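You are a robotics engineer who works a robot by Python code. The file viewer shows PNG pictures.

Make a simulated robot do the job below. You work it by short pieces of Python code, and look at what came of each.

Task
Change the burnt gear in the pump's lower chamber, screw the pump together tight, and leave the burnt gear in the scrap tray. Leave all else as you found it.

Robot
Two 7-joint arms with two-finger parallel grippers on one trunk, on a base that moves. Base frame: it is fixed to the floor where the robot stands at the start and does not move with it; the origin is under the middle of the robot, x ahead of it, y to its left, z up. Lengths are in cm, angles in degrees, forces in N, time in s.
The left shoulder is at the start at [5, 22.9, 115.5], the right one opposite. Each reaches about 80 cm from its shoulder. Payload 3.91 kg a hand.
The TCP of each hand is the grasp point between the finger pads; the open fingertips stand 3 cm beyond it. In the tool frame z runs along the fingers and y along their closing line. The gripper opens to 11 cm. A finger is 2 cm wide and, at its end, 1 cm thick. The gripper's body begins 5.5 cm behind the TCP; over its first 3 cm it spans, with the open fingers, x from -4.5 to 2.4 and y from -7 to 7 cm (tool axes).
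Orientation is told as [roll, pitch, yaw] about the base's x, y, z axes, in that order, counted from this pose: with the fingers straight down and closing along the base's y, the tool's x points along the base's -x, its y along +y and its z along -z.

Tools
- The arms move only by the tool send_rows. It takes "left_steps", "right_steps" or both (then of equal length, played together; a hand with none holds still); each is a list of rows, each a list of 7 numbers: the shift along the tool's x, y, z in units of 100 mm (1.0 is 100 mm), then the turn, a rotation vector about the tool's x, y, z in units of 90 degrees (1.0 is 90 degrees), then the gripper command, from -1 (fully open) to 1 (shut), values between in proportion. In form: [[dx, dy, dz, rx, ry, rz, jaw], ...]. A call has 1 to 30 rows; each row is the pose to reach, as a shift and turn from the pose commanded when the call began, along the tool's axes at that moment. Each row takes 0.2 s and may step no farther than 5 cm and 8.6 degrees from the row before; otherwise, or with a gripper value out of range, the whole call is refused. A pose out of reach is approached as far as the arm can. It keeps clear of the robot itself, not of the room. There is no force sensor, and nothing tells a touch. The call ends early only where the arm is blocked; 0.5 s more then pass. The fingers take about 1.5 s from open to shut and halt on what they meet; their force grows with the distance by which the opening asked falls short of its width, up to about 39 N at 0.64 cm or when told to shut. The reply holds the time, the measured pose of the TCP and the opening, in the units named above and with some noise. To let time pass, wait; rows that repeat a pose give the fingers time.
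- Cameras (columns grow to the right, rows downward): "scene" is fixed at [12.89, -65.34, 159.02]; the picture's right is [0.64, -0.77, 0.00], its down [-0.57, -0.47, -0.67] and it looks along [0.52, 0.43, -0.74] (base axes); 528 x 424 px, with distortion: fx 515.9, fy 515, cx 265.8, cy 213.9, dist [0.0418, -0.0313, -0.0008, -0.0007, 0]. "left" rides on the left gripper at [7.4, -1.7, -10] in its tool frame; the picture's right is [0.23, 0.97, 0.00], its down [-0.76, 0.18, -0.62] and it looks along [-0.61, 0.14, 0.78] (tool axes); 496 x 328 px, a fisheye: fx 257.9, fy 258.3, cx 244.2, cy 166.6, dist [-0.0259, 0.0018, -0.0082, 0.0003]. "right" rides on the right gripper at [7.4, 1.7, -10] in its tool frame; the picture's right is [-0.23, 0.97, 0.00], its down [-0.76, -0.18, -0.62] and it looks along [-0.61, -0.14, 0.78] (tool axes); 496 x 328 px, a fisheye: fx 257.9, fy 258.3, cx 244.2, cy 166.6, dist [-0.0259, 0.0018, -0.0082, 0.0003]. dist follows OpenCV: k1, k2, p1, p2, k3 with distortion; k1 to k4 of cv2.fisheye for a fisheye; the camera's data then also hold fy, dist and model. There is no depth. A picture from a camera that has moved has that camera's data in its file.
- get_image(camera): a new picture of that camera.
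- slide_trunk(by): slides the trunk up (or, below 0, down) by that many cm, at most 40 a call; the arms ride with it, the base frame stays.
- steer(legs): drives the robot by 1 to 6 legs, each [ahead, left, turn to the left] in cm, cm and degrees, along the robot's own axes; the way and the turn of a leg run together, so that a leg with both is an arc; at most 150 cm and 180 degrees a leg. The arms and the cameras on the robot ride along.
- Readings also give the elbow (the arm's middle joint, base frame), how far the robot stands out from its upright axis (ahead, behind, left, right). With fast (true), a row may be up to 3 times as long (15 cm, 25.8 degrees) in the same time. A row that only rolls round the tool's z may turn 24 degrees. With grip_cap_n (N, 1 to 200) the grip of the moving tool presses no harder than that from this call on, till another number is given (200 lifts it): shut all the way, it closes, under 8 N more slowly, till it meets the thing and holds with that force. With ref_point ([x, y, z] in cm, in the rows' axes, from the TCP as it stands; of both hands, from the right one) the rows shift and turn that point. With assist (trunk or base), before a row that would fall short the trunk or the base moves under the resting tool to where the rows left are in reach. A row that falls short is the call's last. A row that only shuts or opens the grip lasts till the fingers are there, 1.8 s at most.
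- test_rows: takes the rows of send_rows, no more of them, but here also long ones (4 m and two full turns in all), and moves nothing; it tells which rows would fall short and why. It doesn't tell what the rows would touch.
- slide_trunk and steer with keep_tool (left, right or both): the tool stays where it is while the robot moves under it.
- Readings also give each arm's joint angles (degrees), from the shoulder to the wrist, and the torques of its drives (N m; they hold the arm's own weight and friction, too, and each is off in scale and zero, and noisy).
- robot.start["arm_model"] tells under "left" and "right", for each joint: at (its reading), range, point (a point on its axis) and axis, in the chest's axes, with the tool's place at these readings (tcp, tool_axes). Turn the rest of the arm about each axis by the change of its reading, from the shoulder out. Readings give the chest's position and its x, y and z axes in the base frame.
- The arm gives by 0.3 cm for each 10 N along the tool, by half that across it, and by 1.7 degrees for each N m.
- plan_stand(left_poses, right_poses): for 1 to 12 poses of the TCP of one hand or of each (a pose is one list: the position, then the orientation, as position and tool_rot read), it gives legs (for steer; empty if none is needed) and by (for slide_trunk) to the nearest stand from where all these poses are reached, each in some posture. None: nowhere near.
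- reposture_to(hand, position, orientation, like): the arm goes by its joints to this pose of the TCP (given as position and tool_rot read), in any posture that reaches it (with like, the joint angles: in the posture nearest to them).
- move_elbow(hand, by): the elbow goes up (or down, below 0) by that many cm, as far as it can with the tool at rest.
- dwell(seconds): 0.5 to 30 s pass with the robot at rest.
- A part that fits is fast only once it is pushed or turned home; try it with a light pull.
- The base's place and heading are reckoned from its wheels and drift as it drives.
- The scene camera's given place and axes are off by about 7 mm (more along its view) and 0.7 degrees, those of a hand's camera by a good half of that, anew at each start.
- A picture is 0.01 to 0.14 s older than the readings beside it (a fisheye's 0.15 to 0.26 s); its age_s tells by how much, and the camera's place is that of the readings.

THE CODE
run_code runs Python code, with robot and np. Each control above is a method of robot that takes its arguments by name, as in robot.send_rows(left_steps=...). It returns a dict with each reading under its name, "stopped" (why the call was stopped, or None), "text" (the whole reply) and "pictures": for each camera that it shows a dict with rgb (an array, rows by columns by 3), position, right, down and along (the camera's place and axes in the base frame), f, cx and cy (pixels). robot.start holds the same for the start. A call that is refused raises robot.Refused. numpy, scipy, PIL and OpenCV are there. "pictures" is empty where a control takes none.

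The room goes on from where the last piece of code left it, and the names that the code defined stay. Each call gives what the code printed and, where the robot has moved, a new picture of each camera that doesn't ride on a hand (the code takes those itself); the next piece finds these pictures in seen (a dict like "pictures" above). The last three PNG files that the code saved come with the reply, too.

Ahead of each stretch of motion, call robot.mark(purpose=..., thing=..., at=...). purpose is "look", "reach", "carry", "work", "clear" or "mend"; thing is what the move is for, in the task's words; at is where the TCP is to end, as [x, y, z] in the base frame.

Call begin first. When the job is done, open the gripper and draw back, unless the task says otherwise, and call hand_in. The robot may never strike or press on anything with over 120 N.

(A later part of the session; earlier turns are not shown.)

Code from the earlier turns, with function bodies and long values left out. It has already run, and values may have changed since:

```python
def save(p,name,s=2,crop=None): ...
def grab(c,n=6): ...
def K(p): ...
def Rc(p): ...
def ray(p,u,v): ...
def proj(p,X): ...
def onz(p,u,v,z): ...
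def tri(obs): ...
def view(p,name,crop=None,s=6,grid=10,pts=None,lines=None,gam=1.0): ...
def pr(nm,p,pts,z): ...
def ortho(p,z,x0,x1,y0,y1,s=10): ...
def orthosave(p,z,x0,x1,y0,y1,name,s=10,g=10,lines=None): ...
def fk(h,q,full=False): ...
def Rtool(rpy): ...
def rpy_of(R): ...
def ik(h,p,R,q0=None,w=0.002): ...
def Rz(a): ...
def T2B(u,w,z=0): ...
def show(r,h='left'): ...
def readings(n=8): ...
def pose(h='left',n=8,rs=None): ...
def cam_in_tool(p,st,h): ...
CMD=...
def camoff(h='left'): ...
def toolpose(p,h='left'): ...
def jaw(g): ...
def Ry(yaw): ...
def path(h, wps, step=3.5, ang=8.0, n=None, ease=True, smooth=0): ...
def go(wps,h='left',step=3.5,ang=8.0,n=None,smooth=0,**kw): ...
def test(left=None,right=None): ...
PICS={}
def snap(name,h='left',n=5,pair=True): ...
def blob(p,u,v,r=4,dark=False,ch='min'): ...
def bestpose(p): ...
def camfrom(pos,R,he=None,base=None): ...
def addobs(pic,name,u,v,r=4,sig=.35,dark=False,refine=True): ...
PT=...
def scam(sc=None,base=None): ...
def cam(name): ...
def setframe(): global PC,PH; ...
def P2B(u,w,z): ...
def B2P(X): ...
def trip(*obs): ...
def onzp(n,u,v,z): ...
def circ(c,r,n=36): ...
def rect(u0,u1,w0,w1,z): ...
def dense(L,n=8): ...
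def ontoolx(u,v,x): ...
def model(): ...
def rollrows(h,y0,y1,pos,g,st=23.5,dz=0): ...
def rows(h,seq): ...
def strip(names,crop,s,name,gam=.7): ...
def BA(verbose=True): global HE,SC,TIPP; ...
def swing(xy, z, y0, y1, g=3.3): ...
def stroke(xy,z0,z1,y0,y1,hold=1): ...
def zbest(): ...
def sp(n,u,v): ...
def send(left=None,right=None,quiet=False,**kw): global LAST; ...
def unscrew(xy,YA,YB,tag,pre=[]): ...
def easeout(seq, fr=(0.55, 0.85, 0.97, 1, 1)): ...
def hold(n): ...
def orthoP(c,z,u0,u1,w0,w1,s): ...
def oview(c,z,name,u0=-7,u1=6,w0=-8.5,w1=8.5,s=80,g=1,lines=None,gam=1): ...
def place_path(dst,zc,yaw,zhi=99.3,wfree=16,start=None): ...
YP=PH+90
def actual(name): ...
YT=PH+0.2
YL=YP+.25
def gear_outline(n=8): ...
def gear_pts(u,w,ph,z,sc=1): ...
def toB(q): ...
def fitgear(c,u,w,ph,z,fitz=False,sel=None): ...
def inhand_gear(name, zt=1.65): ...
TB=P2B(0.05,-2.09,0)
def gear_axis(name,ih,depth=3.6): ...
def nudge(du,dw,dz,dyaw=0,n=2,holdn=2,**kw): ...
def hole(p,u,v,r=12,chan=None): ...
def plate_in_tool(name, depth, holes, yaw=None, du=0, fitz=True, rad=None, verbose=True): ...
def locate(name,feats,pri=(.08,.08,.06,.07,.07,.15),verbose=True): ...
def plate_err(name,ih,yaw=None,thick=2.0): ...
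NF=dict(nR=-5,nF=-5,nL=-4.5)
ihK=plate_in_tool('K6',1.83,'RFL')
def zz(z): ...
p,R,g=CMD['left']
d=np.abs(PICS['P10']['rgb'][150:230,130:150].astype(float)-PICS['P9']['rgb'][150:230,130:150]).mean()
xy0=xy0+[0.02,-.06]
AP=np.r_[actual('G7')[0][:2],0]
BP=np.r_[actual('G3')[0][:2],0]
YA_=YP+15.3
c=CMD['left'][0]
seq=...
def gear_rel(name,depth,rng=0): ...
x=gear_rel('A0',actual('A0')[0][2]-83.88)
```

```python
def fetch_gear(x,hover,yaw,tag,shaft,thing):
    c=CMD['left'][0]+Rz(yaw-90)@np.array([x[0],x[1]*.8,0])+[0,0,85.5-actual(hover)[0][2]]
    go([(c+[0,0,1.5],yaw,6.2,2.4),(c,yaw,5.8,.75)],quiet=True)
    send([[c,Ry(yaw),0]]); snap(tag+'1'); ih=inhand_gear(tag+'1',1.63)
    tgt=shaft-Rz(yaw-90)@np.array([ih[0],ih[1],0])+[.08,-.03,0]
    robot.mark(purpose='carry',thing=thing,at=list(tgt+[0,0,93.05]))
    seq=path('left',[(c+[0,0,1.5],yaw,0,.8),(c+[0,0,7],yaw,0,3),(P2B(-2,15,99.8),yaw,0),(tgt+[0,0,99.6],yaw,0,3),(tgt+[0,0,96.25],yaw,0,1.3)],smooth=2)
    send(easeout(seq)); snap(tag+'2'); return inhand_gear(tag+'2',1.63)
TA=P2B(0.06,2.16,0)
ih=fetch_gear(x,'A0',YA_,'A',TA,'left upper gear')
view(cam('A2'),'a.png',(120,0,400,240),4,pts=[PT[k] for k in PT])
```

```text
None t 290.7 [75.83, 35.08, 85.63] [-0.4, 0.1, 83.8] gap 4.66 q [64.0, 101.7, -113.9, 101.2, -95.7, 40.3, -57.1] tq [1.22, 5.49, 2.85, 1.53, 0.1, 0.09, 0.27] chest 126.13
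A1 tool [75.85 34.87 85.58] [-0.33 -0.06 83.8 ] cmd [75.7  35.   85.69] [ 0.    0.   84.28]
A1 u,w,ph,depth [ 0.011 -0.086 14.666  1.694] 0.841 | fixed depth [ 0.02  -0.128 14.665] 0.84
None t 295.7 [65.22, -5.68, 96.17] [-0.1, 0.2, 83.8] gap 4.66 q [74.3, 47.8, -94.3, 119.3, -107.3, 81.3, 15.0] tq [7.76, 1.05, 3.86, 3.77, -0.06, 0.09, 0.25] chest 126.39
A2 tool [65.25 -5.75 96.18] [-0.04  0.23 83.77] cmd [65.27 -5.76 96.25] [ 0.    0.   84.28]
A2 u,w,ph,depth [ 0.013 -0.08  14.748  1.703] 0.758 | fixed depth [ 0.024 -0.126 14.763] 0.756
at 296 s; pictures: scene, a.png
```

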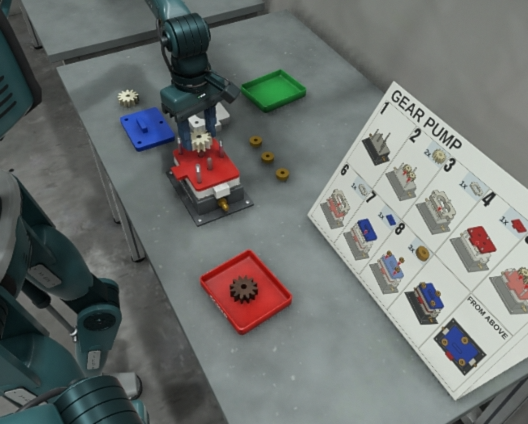

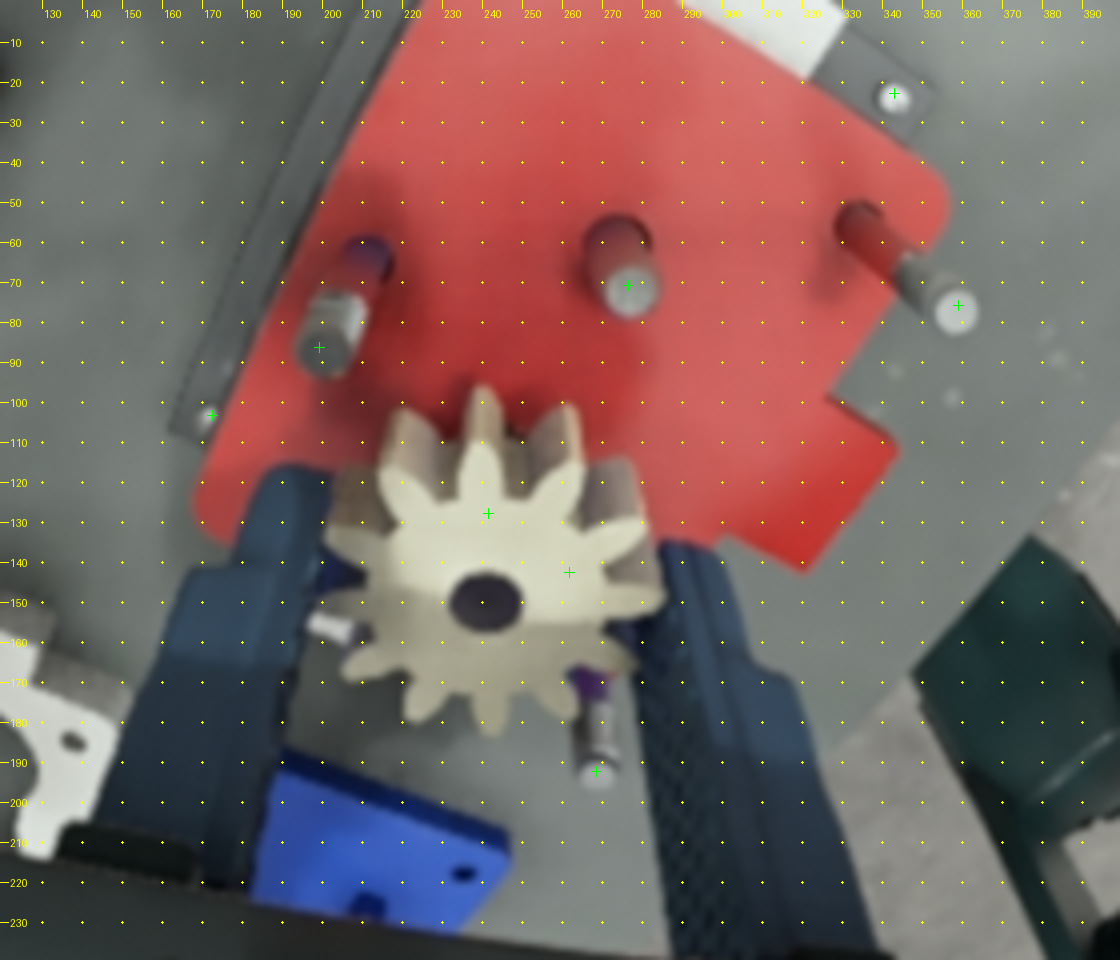

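```python
locate('A2',dict(s1=5,R=6.5,B=7.5,L=(268.8,193))); ih=np.array([0.015,-0.08]); ga=gear_axis('A2',ih,3.68); print(ga)
def insert_gear(ga,shaft_uw,zhome):
    p,R,g=CMD['left']; e=np.array(shaft_uw)-ga[:2]; print('corr',e); assert np.abs(e).max()<.3
    q=p+Rz(PH)@np.r_[e,-.2]
    send(path('left',[(q,R,0,.15),(q+[0,0,-1.0],R,0,.25)])); d=zbest()-CMD['left'][0][2]; print(d)
    if d>.2: return False
    send(path('left',[(np.r_[q[:2],zhome+.6],R,0,.5),(np.r_[q[:2],zhome-.2],R,0,.27)])+[[np.r_[q[:2],zhome-.2],R,0]]); print(zbest()-CMD['left'][0][2]); return True
robot.mark(purpose='work',thing='left upper gear',at=list(TA+[0,0,93.1]))
ok=insert_gear(ga,(0.05,2.16),93.15); snap('A3'); view(cam('A3'),'a.png',(120,20,400,240),4)
```

```text
A2 res [-0.1  0.3  0.1  0.1 -0.2 -0.7  0.1  0.4] d [ 0.04 -0.13  0.05  0.03 -0.   -0.04] P-frame [ 0.126  2.18  96.231] rpy [ -0.06   0.18 104.79] off [-0.   -0.1  -0.02]
[ 0.168  2.096 92.552]
corr [-0.118  0.064]
None t 297.4 [65.32, -5.7, 94.94] [-0.2, 0.3, 83.8] gap 4.66 q [73.0, 47.6, -95.0, 118.6, -109.1, 80.1, 15.0] tq [6.3, 0.36, 2.74, 4.04, 0.42, 0.38, 0.19] chest 126.39
-0.08344536407052772
None t 298.9 [65.24, -5.73, 93.17] [-0.4, 0.0, 83.8] gap 4.66 q [71.0, 46.7, -96.0, 116.9, -111.4, 78.6, 14.8] tq [5.31, 0.37, 0.74, 3.29, 0.36, 0.15, 0.22] chest 126.39
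0.23237020822314491
A3 tool [65.28 -5.73 93.24] [-0.42  0.07 83.79] cmd [65.19 -5.65 92.95] [ 0.    0.   84.28]
at 299 s; pictures: scene, a.png
```

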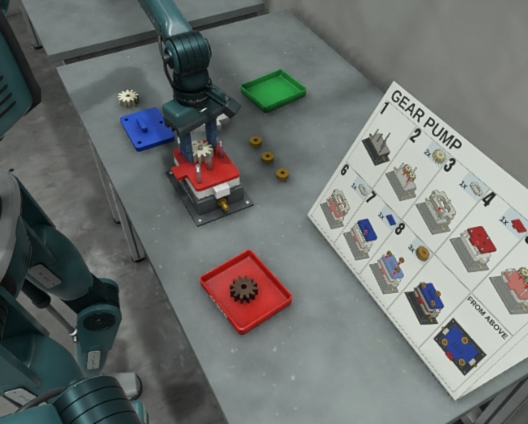

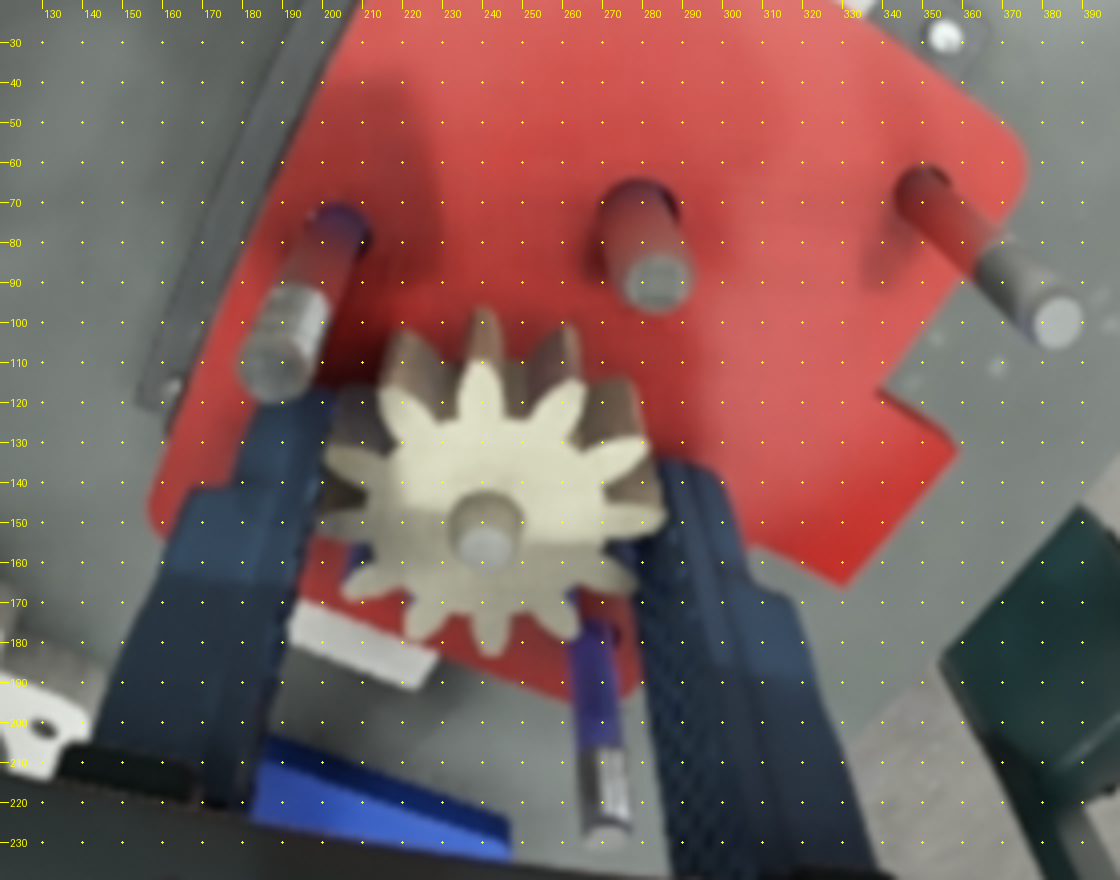

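```python
robot.mark(purpose='reach',thing='right upper gear',at=list(BP+[0,0,85.5]))
c=CMD['left'][0]
send([[c+[0,0,.25],Ry(YA_),5.0],[c+[0,0,.25],Ry(YA_),5.9]],quiet=True)
seq=path('left',[(c+[0,0,2.5],YA_,6,1.2),(c+[0,0,6.3],YA_,6,2.5),(P2B(-3,18,98.5),YL+5,6.2),(BP+[-.15,.05,93],YL,6.2),(BP+[-.15,.05,89.5],YL,6.2,2)],smooth=2)
send(easeout(seq)); snap('D0'); PICS['S10']=grab('scene',8)
x=gear_rel('D0',actual('D0')[0][2]-83.88); print('upper A',fitgear('S10',0.05,2.15,0,91.42))
view(cam('S10'),'a.png',(160,115,260,230),8)
```

```text
None t 303.7 [73.06, 28.09, 89.28] [-0.2, 0.1, 69.2] gap 6.13 q [65.1, 103.0, -107.9, 116.3, -106.0, 49.8, -54.8] tq [1.81, 5.26, 2.93, 2.89, 0.08, 0.19, 0.25] chest 126.43
D0 tool [73.18 28.   89.25] [-0.14  0.29 69.15] cmd [72.95 28.09 89.5 ] [ 0.    0.   69.23]
D0 (array([-0.037, -0.09 , 14.62 ]), np.float64(0.856))
upper A (array([ 0.054,  2.158, -0.467]), np.float64(0.396))
at 304 s; pictures: scene, a.png
```

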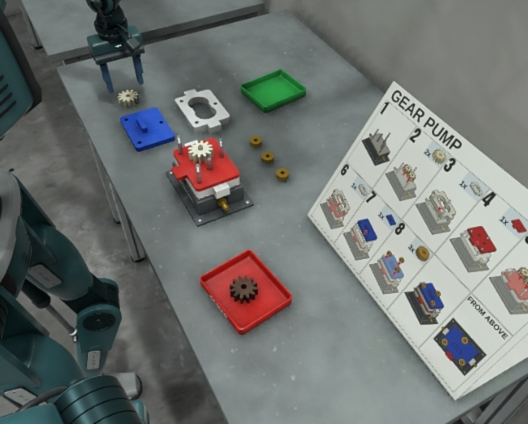

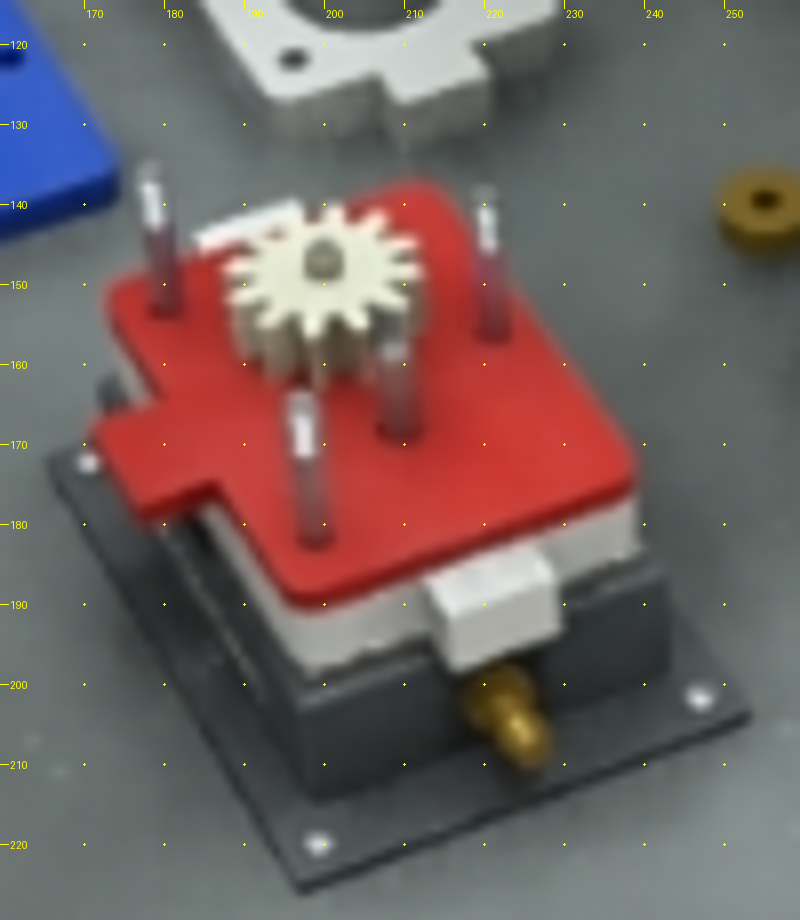

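```python
ih=fetch_gear(x,'D0',YL,'D',P2B(0.04,-2.08,0),'right upper gear')
locate('D2',dict(s1=5,s3=5,R=7)); print(gear_axis('D2',ih,3.65))
view(cam('D2'),'a.png',(120,0,400,240),4,pts=[PT[k] for k in PT])
```

```text
None t 306.0 [72.95, 28.05, 85.69] [-0.2, 0.3, 68.7] gap 4.65 q [62.1, 97.6, -111.6, 111.7, -108.8, 43.2, -51.8] tq [1.76, 4.97, 2.21, 2.97, 0.03, 0.12, 0.21] chest 126.43
D1 tool [73.02 27.96 85.52] [-0.12  0.25 68.72] cmd [72.89 28.03 85.71] [ 0.    0.   69.23]
D1 u,w,ph,depth [ 0.021 -0.057 14.847  1.713] 0.782 | fixed depth [ 0.032 -0.114 14.866] 0.779
None t 310.7 [63.57, -9.77, 96.13] [-0.2, 0.2, 68.7] gap 4.65 q [75.3, 39.4, -94.9, 114.7, -106.6, 81.9, 3.7] tq [7.55, 0.87, 3.62, 4.65, 0.26, 0.21, 0.18] chest 126.32
D2 tool [63.58 -9.77 96.01] [-0.23  0.19 68.69] cmd [63.75 -9.72 96.25] [ 0.    0.   69.23]
D2 u,w,ph,depth [ 0.011 -0.033 15.009  2.163] 0.691 | fixed depth [ 0.077 -0.37  15.064] 0.568
D2 res [ 0.   0.  -0.1 -0.1  0.   0. ] d [-0.03 -0.01  0.02 -0.01  0.   -0.03] P-frame [-0.103 -2.079 96.105] rpy [-0.19  0.18 89.71] off [-0.22 -0.04 -0.15]
[-0.016 -2.461 92.456]
at 311 s; pictures: scene, a.png
```

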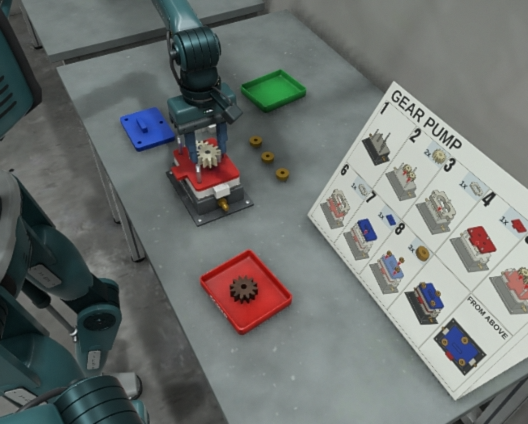

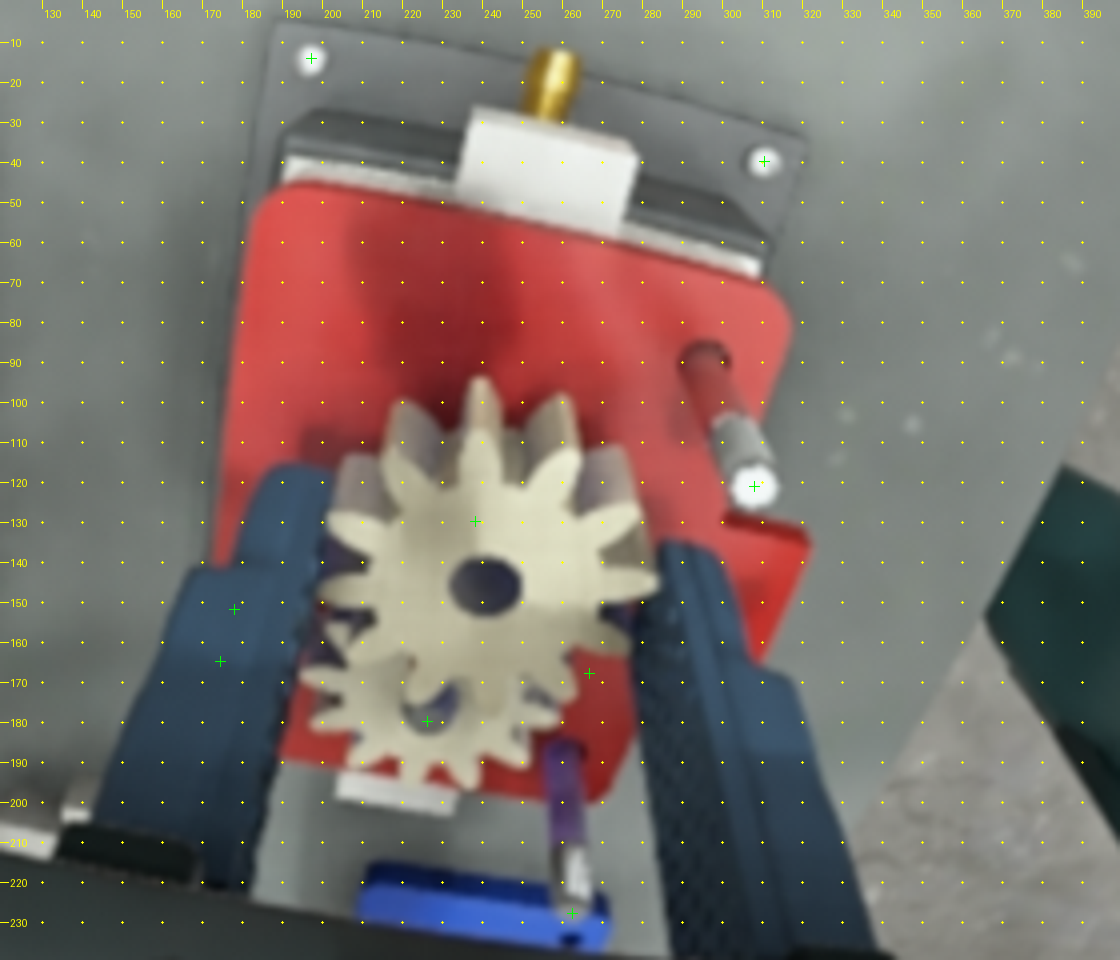

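```python
ga=gear_axis('D2',[0.011,-0.033],4.1); print(ga)
robot.mark(purpose='work',thing='right upper gear',at=list(TB+[0,0,93.6]))
p,R,g=CMD['left']; q=p+Rz(PH)@np.array([.12,.03,-.05]); R=Rz(.4)@R
send(path('left',[(q,R,0,.15),(q+[0,0,-1.15],R,0,.25)])); d=zbest()-CMD['left'][0][2]; print(d)
snap('D3'); inhand_gear('D3',2.1); view(cam('D3'),'a.png',(150,60,340,240),5)
```

```text
[-0.079 -2.125 92.005]
None t 312.2 [63.76, -9.75, 95.0] [-0.2, 0.4, 69.2] gap 4.65 q [74.1, 39.3, -95.4, 113.5, -107.9, 80.6, 3.5] tq [8.25, 1.47, 3.51, 2.84, -0.19, 0.74, 0.24] chest 126.32
-0.07645911575509956
D3 tool [63.73 -9.78 94.99] [-0.18  0.49 69.22] cmd [63.87 -9.73 95.05] [ 0.    0.   69.63]
D3 u,w,ph,depth [ 0.003 -0.018 15.027  2.197] 0.691 | fixed depth [ 0.017 -0.079 15.024] 0.687
at 312 s; pictures: scene, a.png
```

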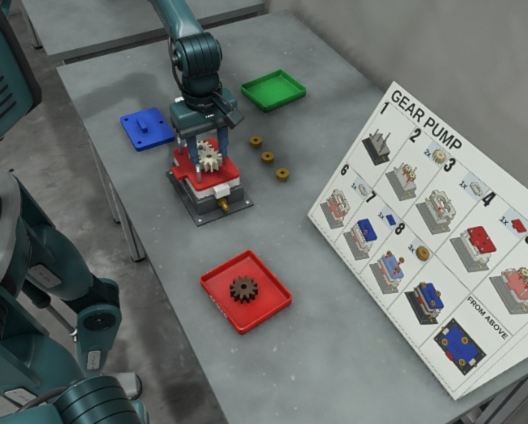

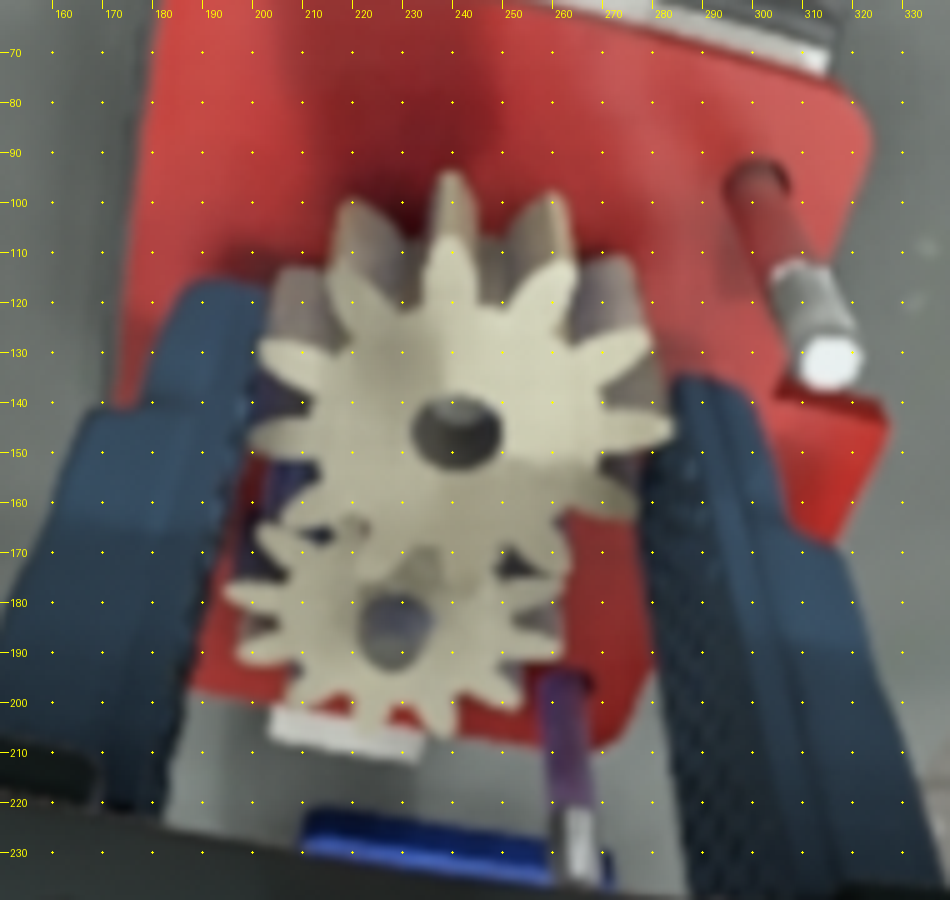

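```python
p,R,g=CMD['left']; xy0=p[:2]
send(path('left',[(zz(94.1),R,0,.5),(zz(93.35),R,0,.25)])+[[zz(93.35),R,0]]); print(zbest()-CMD['left'][0][2]); snap('D4'); inhand_gear('D4',2.1)
view(cam('D4'),'a.png',(150,60,340,240),5)
```

```text
None t 313.6 [63.78, -9.9, 93.58] [-0.1, 0.2, 69.1] gap 4.65 q [72.7, 38.8, -96.1, 112.2, -109.2, 79.4, 3.1] tq [5.41, 0.85, 0.78, 1.08, -0.43, 0.21, 0.2] chest 126.4
0.26983532944606736
D4 tool [63.77 -9.92 93.64] [-0.03  0.31 69.19] cmd [63.87 -9.73 93.35] [ 0.    0.   69.63]
D4 u,w,ph,depth [ 0.005 -0.014 14.936  2.206] 0.806 | fixed depth [ 0.023 -0.085 14.917] 0.801
at 314 s; pictures: scene, a.png
```

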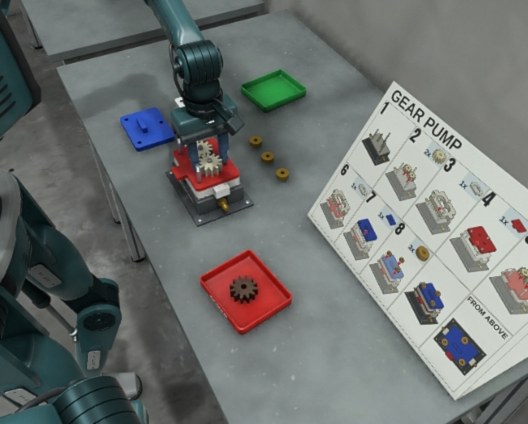

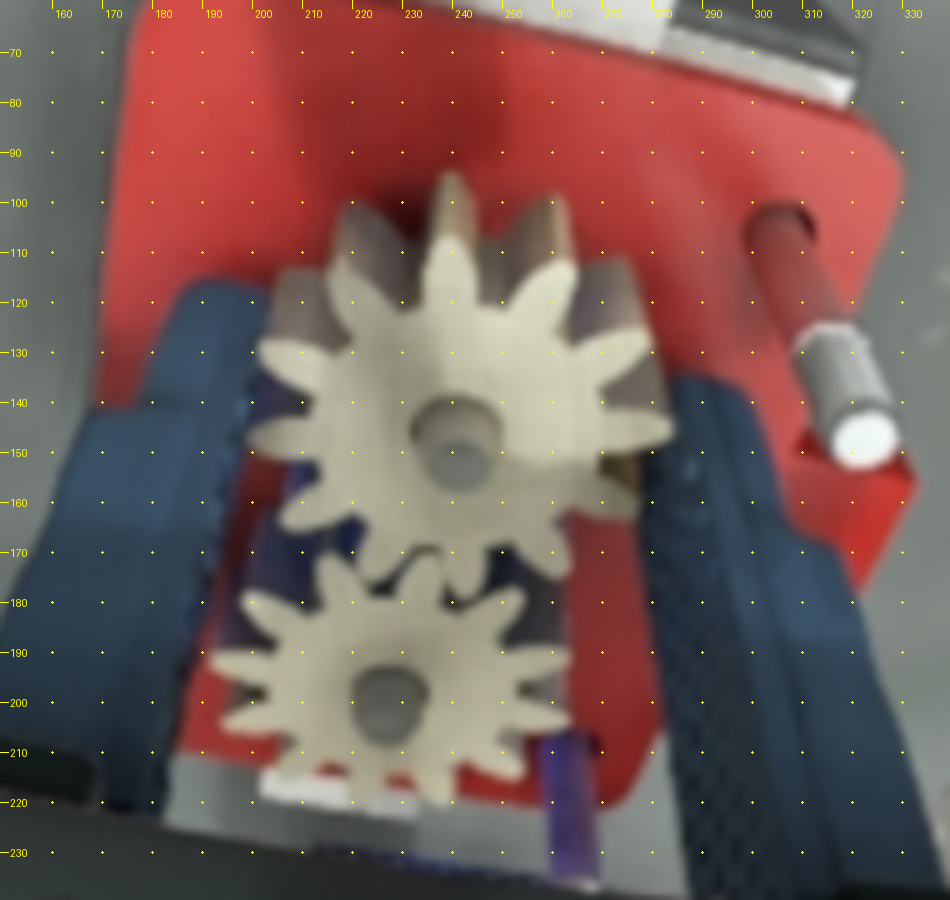

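```python
HP=np.r_[actual('H4')[0][:2],0]; print(HP)
robot.mark(purpose='reach',thing='upper housing',at=list(HP+[0,0,85.55]))
c=CMD['left'][0]
send([[c+[0,0,.3],R,5.0],[c+[0,0,.3],R,5.9]],quiet=True)
seq=path('left',[(c+[0,0,2.5],YL,6,1.2),(c+[0,0,6],YL,6.3,2.5),(P2B(5,12,98.7),YP,9),(HP+[-.05,.05,94],YP,11),(HP+[-.05,.05,89.5],YP,11,2.2)],smooth=2)
send(easeout(seq)); snap('H5')
x=plate_in_tool('H5',actual('H5')[0][2]-83.87,'RFL'); view(cam('H5'),'b.png',(100,0,380,240),4)
```

```text
[81.55134477 11.29591224  0.        ]
None t 318.0 [81.57, 11.26, 89.41] [0.1, 0.0, 68.7] gap 11.02 q [67.4, 72.7, -96.3, 99.5, -102.3, 63.8, -43.2] tq [5.86, 2.8, 4.0, 2.63, 0.14, 0.06, 0.2] chest 126.36
H5 tool [81.67 11.21 89.35] [-0.1  -0.07 68.72] cmd [81.5  11.35 89.5 ] [ 0.    0.   68.98]
H5 plate u,w,yaw,depth [-0.106 -0.039  0.148  5.69 ] res [ 0.1 -0.1 -0.1 -0.   0.1  0.2] [[309.7, 67.3], [191.5, 108.5], [269.6, 176.5]]
at 318 s; pictures: scene, b.png
```

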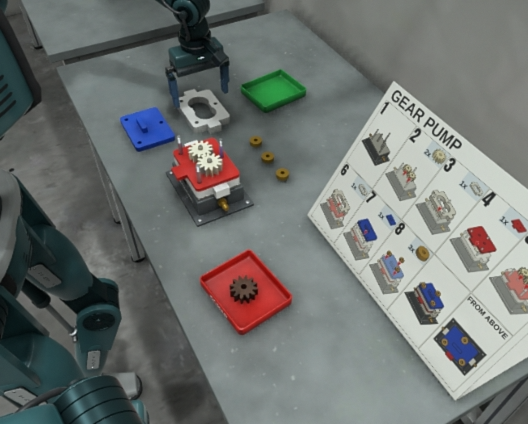

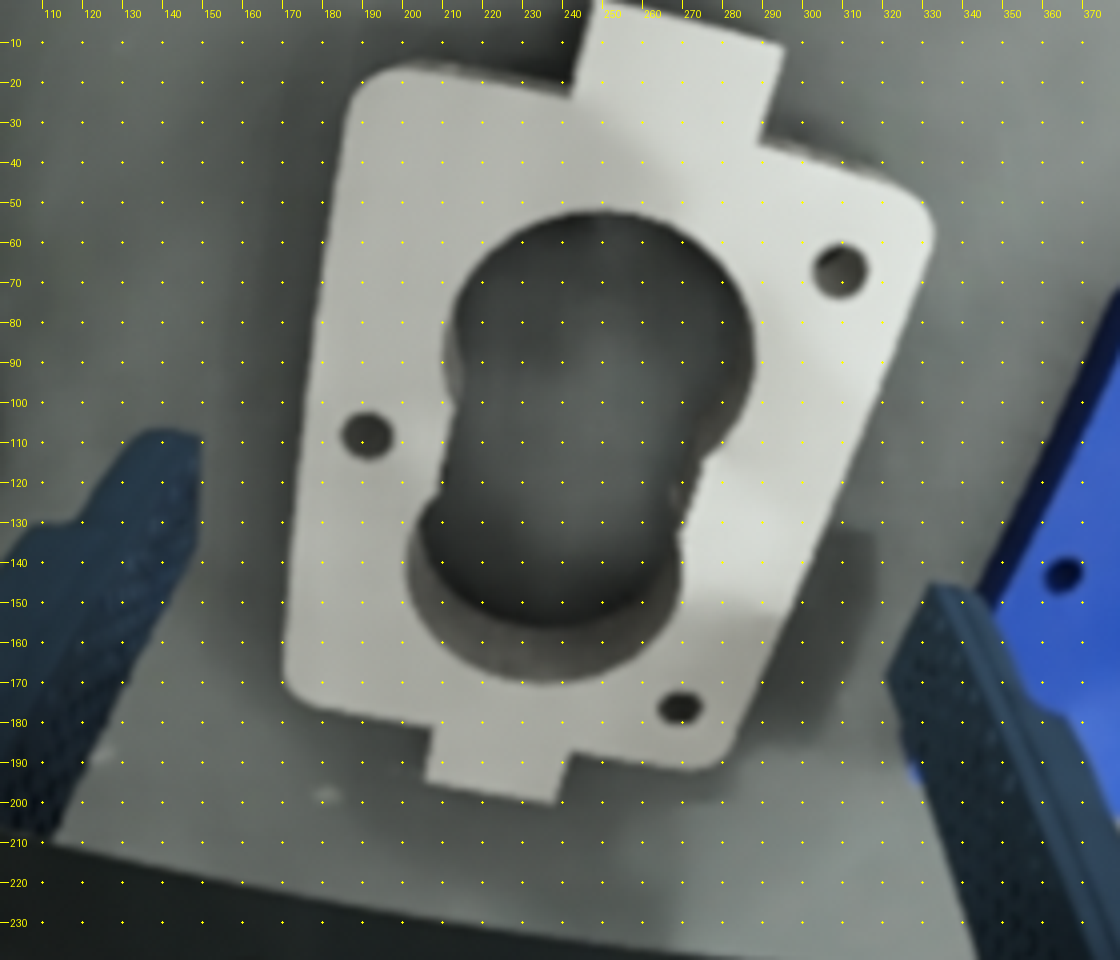

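```python
c=CMD['left'][0]+Rz(PH)@np.array([-.04,.05,-3.95])
go([(c+[0,0,1.5],YP,11,2.4),(c,YP,10.6,.75)],quiet=True)
send([[c,Ry(YP),0]]); snap('H6'); ihH=plate_in_tool('H6',1.72,'RFL')
tgt=P2B(-ihH[0],-ihH[1],0)+[.1,.02,0]; YH=YP+.2-ihH[2]
robot.mark(purpose='carry',thing='upper housing',at=list(tgt+[0,0,93.2]))
seq=path('left',[(c+[0,0,1.5],YP,0,.8),(c+[0,0,11],YP,0,3),(P2B(7,18,100),YH,0,3),(tgt+[0,0,100],YH,0,3),(tgt+[0,0,98.4],YH,0,1.0)],smooth=2)
send(easeout(seq)); snap('H7')
view(cam('H7'),'b.png',(60,0,380,240),4,pts=[PT[k] for k in PT])
ihH=plate_in_tool('H7',1.72,'RFL'); locate('H7',dict(NF)); plate_err('H7',ihH)
locate('K7',dict(NF,s1=4.5)); plate_err('K7',ihK); locate('K7',dict(NF)); plate_err('K7',ihK)
```

```text
None t 320.7 [81.65, 11.32, 85.33] [0.2, 0.0, 68.7] gap 9.11 q [63.1, 69.2, -97.6, 94.6, -103.7, 58.6, -43.3] tq [6.76, 3.8, 3.84, 2.92, 0.16, 0.03, 0.21] chest 126.36
H6 tool [81.54 11.27 85.38] [ 0.13  0.08 68.75] cmd [81.48 11.41 85.55] [ 0.    0.   68.98]
H6 plate u,w,yaw,depth [-0.073 -0.051  0.13   1.579] res [-0.1 -0.   0.1 -0.  -0.   0. ] [[328.3, 91.0], [177.7, 141.5], [273.7, 215.8]]
None t 324.8 [64.59, -7.74, 98.41] [0.2, 0.0, 68.8] gap 9.11 q [76.4, 44.0, -92.3, 118.2, -104.2, 84.4, 1.8] tq [8.34, 0.75, 4.75, 3.94, 0.09, 0.1, 0.2] chest 126.34
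H7 tool [64.61 -7.78 98.49] [ 0.03  0.06 68.82] cmd [64.56 -7.81 98.4 ] [ 0.    0.   69.05]
H7 plate u,w,yaw,depth [-0.076 -0.049  0.181  1.57 ] res [-0.2  0.1  0.1 -0.2  0.1  0.1] [[328.4, 91.0], [177.8, 141.8], [273.7, 215.8]]
H7 res [ 0.  -0.1  0.  -0.2  0.1  0.2] d [-0.11 -0.05 -0.02 -0.    0.03 -0.04] P-frame [ 0.091  0.104 98.367] rpy [ 0.14  0.03 89.78] off [-0.06  0.02 -0.03]
{'R': [0.0, 0.06, 94.81], 'F': [0.01, 0.05, 94.79], 'L': [0.01, 0.06, 94.8]} mean [ 0.006  0.055 94.799] yaw err -0.04
K7 res [-0.  -0.   0.  -0.1  0.   0.1 -0.   0. ] d [ 0.01 -0.06 -0.01 -0.01 -0.   -0.06] P-frame [ 0.024  0.208 97.317] rpy [-0.09  0.17 89.98] off [-0.13  0.04 -0.03]
{'R': [-0.05, 0.11, 93.46], 'F': [-0.04, 0.09, 93.46], 'L': [-0.04, 0.11, 93.44]} mean [-0.045  0.103 93.453] yaw err -0.1
K7 res [-0.  -0.  -0.  -0.1 -0.   0.1] d [ 0.   -0.06  0.   -0.01 -0.   -0.04] P-frame [ 0.021  0.202 97.322] rpy [-0.09  0.17 90.  ] off [-0.14  0.04 -0.03]
{'R': [-0.06, 0.1, 93.47], 'F': [-0.05, 0.09, 93.47], 'L': [-0.04, 0.1, 93.44]} mean [-0.048  0.096 93.459] yaw err -0.09
at 325 s; pictures: scene, b.png
```

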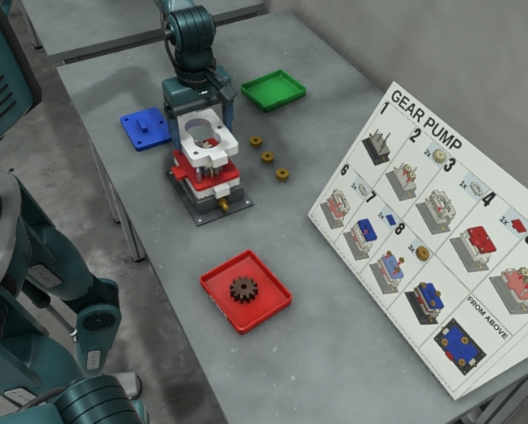

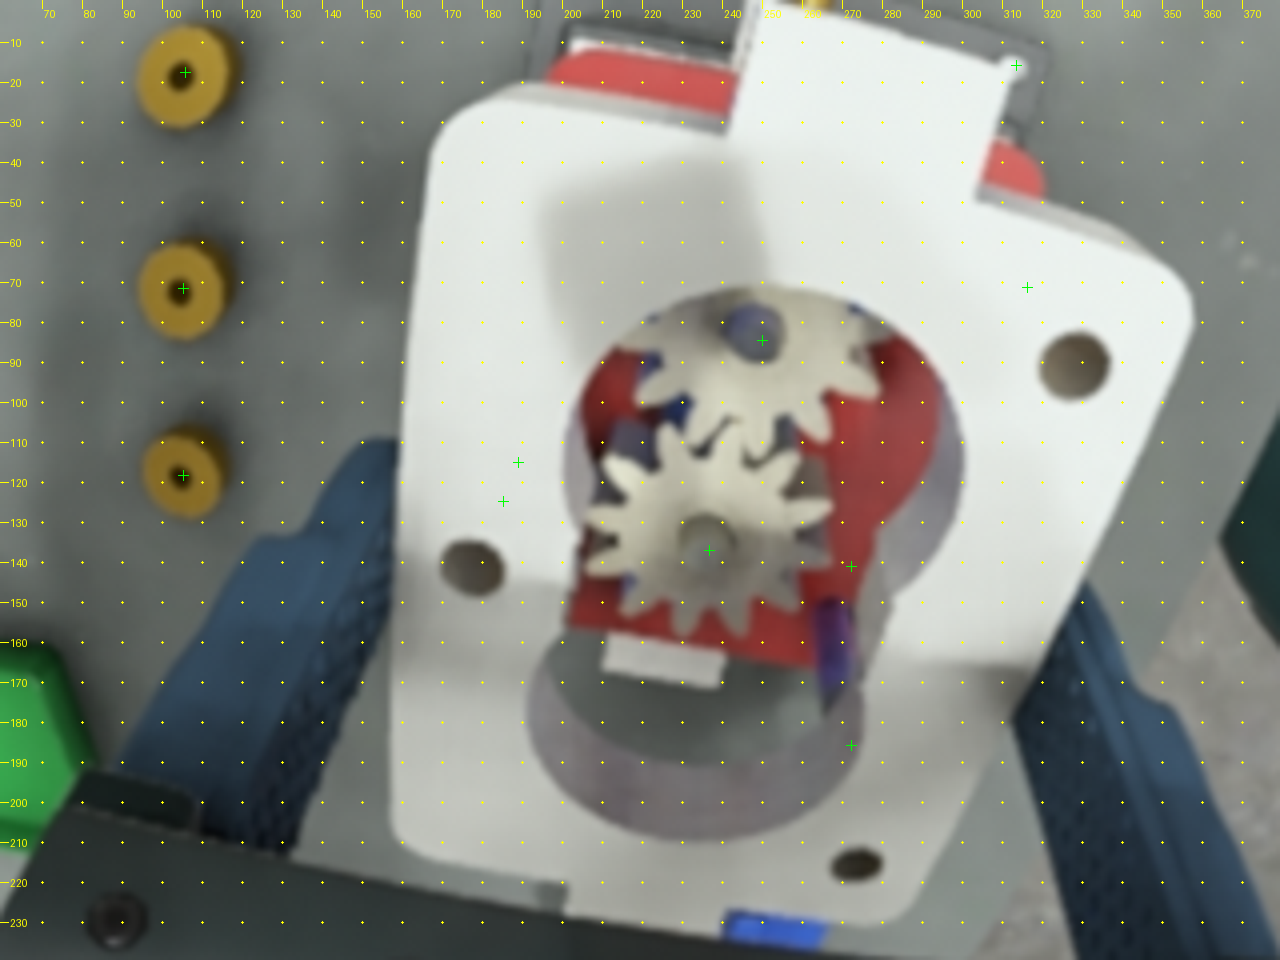

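```python
robot.mark(purpose='work',thing='upper housing',at=list(tgt+[0,0,93.05]))
p,R,g=CMD['left']; xy0=(p+Rz(PH)@np.array([-.01,-.04,0]))[:2]
send(path('left',[(zz(97.8),R,0,.35),(zz(97.0),R,0,.27)])); e=zbest()-CMD['left'][0][2]; snap('H8'); print(e)
h=plate_in_tool('H8',1.57,'RFL')
if e<.2 and abs(h[3]-1.57)<.15:
    send(path('left',[(zz(95.4),R,0,.6),(zz(94.5),R,0,.25)])); e=zbest()-CMD['left'][0][2]; print(e)
    if e<.25:
        send(path('left',[(zz(93.3),R,0,.5),(zz(92.85),R,0,.23)])+[[zz(92.85),R,0]]); print(zbest()-CMD['left'][0][2])
snap('H9'); view(cam('H9'),'a.png',(100,0,380,240),4); view(cam('H1'),'b.png',(100,0,380,240),4)
```

```text
None t 326.2 [64.34, -7.77, 96.84] [0.1, 0.0, 68.7] gap 9.11 q [76.0, 43.5, -94.6, 117.3, -105.6, 82.2, 2.0] tq [8.13, 0.78, 4.64, 3.37, -0.01, -0.01, 0.19] chest 126.33
H8 tool [64.43 -7.77 96.94] [ 0.06  0.09 68.7 ] cmd [64.53 -7.84 97.  ] [ 0.    0.   69.05]
-0.1803512676112149
H8 plate u,w,yaw,depth [-0.075 -0.055  0.199  1.56 ] res [-0.1  0.   0.  -0.1  0.1  0.2] [[328.4, 91.0], [177.8, 141.8], [273.8, 215.8]]
None t 327.9 [64.44, -7.66, 94.39] [0.2, 0.0, 68.7] gap 9.11 q [73.3, 42.9, -96.0, 115.3, -108.7, 79.8, 1.4] tq [8.35, 0.13, 4.45, 3.66, -0.03, 0.07, 0.25] chest 126.33
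-0.14638367807170027
None t 329.2 [64.52, -7.98, 92.95] [0.2, 0.0, 68.8] gap 9.11 q [71.8, 42.3, -96.8, 113.8, -110.3, 78.5, 1.1] tq [7.53, 0.11, 2.95, 3.38, 0.35, 0.16, 0.08] chest 126.35
0.06761040108304428
H9 tool [64.58 -7.93 93.  ] [ 0.07 -0.03 68.78] cmd [64.53 -7.84 92.85] [ 0.    0.   69.05]
at 329 s; pictures: scene, a.png, b.png
```

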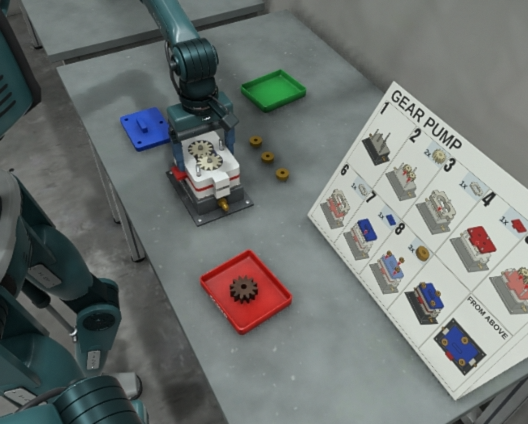

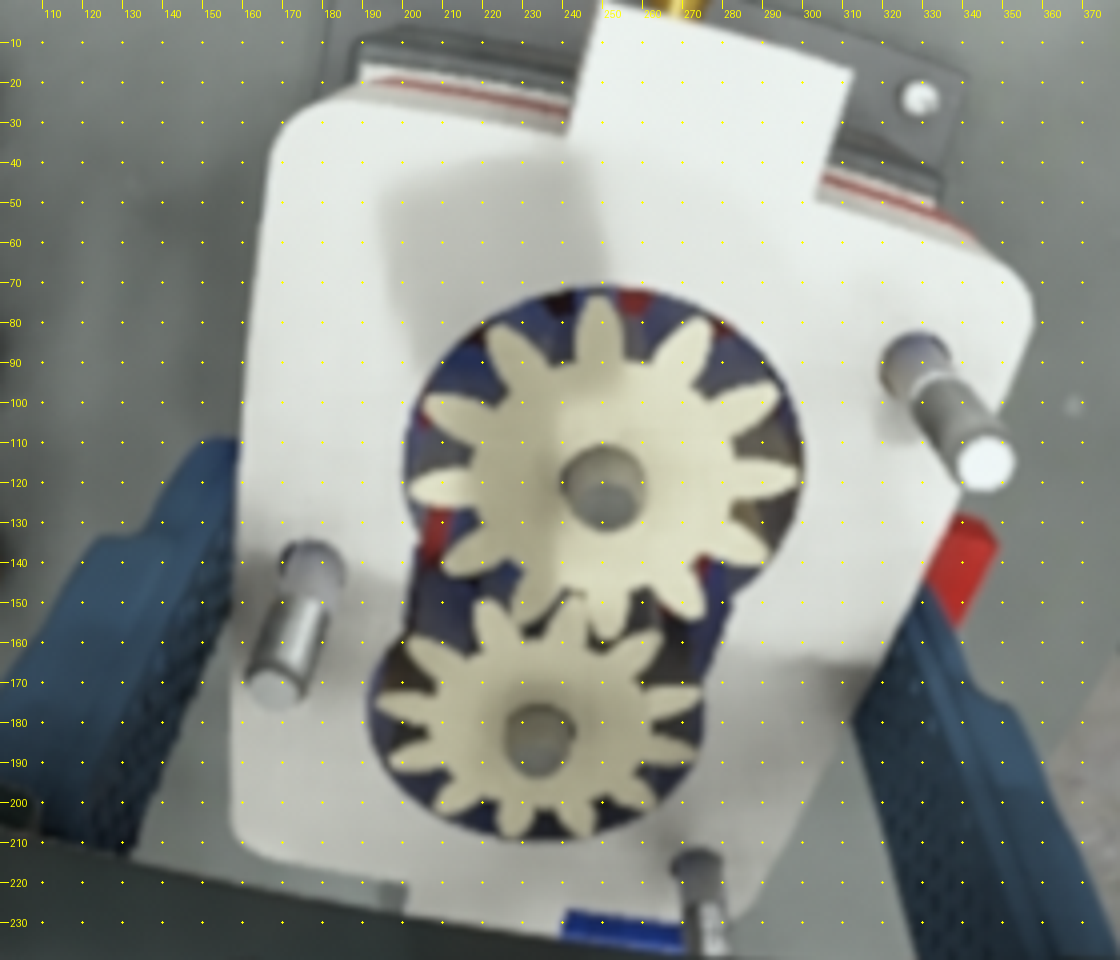

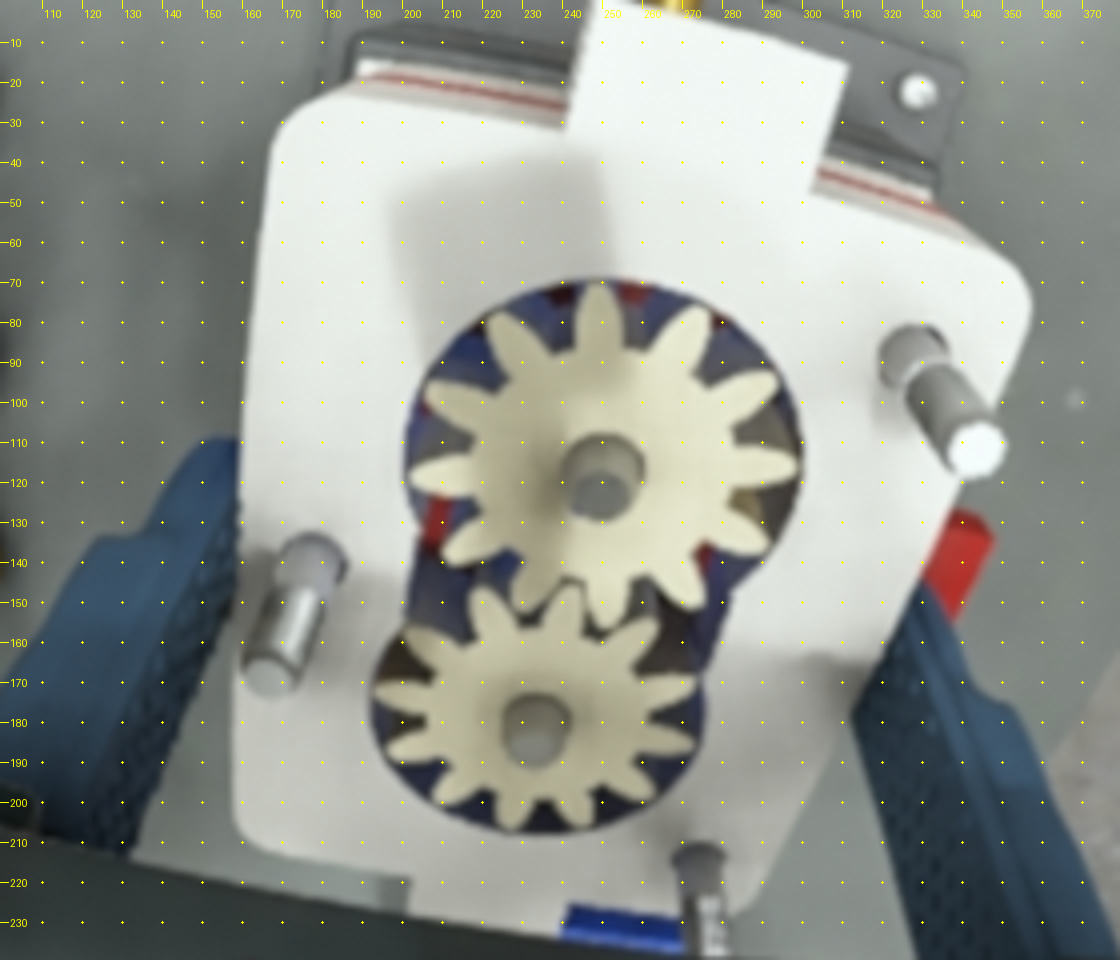

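```python
refC=plate_in_tool('C2',3.45,'RF',du=.9); plate_in_tool('C3',3.45,'RF',du=.9)
CP=np.r_[actual('C3')[0][:2],0]; print(CP)
robot.mark(purpose='reach',thing='blue cover',at=list(CP+[0,0,86.45]))
c=CMD['left'][0]
send([[c+[0,0,.15],R,9.3],[c+[0,0,.15],R,10.8]],quiet=True)
seq=path('left',[(c+[0,0,2.5],YH,10.8,1.5),(c+[0,0,6.3],YH,10.5,2.5),(P2B(-4,15,98.8),YP,6),(CP+[-.15,0,94],YP,3.4),(CP+[-.15,0,90],YP,3.2,2)],smooth=2)
send(easeout(seq)); snap('V0'); PICS['S11']=grab('scene',8)
x=plate_in_tool('V0',actual('V0')[0][2]-83.0,'RFL',du=.9); view(cam('V0'),'b.png',(100,0,380,240),4); strip(['S3','S11'],(160,115,260,230),7,'a.png',gam=1)
```

```text
C2 plate u,w,yaw,depth [ 0.914 -0.071 -0.053  3.371] res [-0.1  0.   0.1 -0. ] [[302.8, 73.9], [168.3, 121.9]]
C3 plate u,w,yaw,depth [ 0.92  -0.082 -0.054  3.399] res [-0.  0.  0. -0.] [[302.6, 73.5], [168.3, 121.5]]
[67.82053301 16.69714204  0.        ]
None t 333.4 [67.79, 16.7, 89.94] [0.0, 0.2, 68.9] gap 3.15 q [60.9, 89.1, -102.2, 129.4, -119.4, 59.5, -24.8] tq [2.7, 3.45, 1.81, 4.53, 0.0, 0.03, 0.3] chest 126.33
V0 tool [67.74 16.66 89.88] [-0.04  0.24 68.78] cmd [67.67 16.7  90.  ] [ 0.    0.   68.98]
V0 plate u,w,yaw,depth [ 0.962 -0.06   0.148  6.804] res [-0.1  0.   0.1 -0.1  0.   0.1] [[291.2, 57.9], [179.5, 99.1], [256.3, 165.4]]
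at 333 s; pictures: scene, b.png, a.png
```

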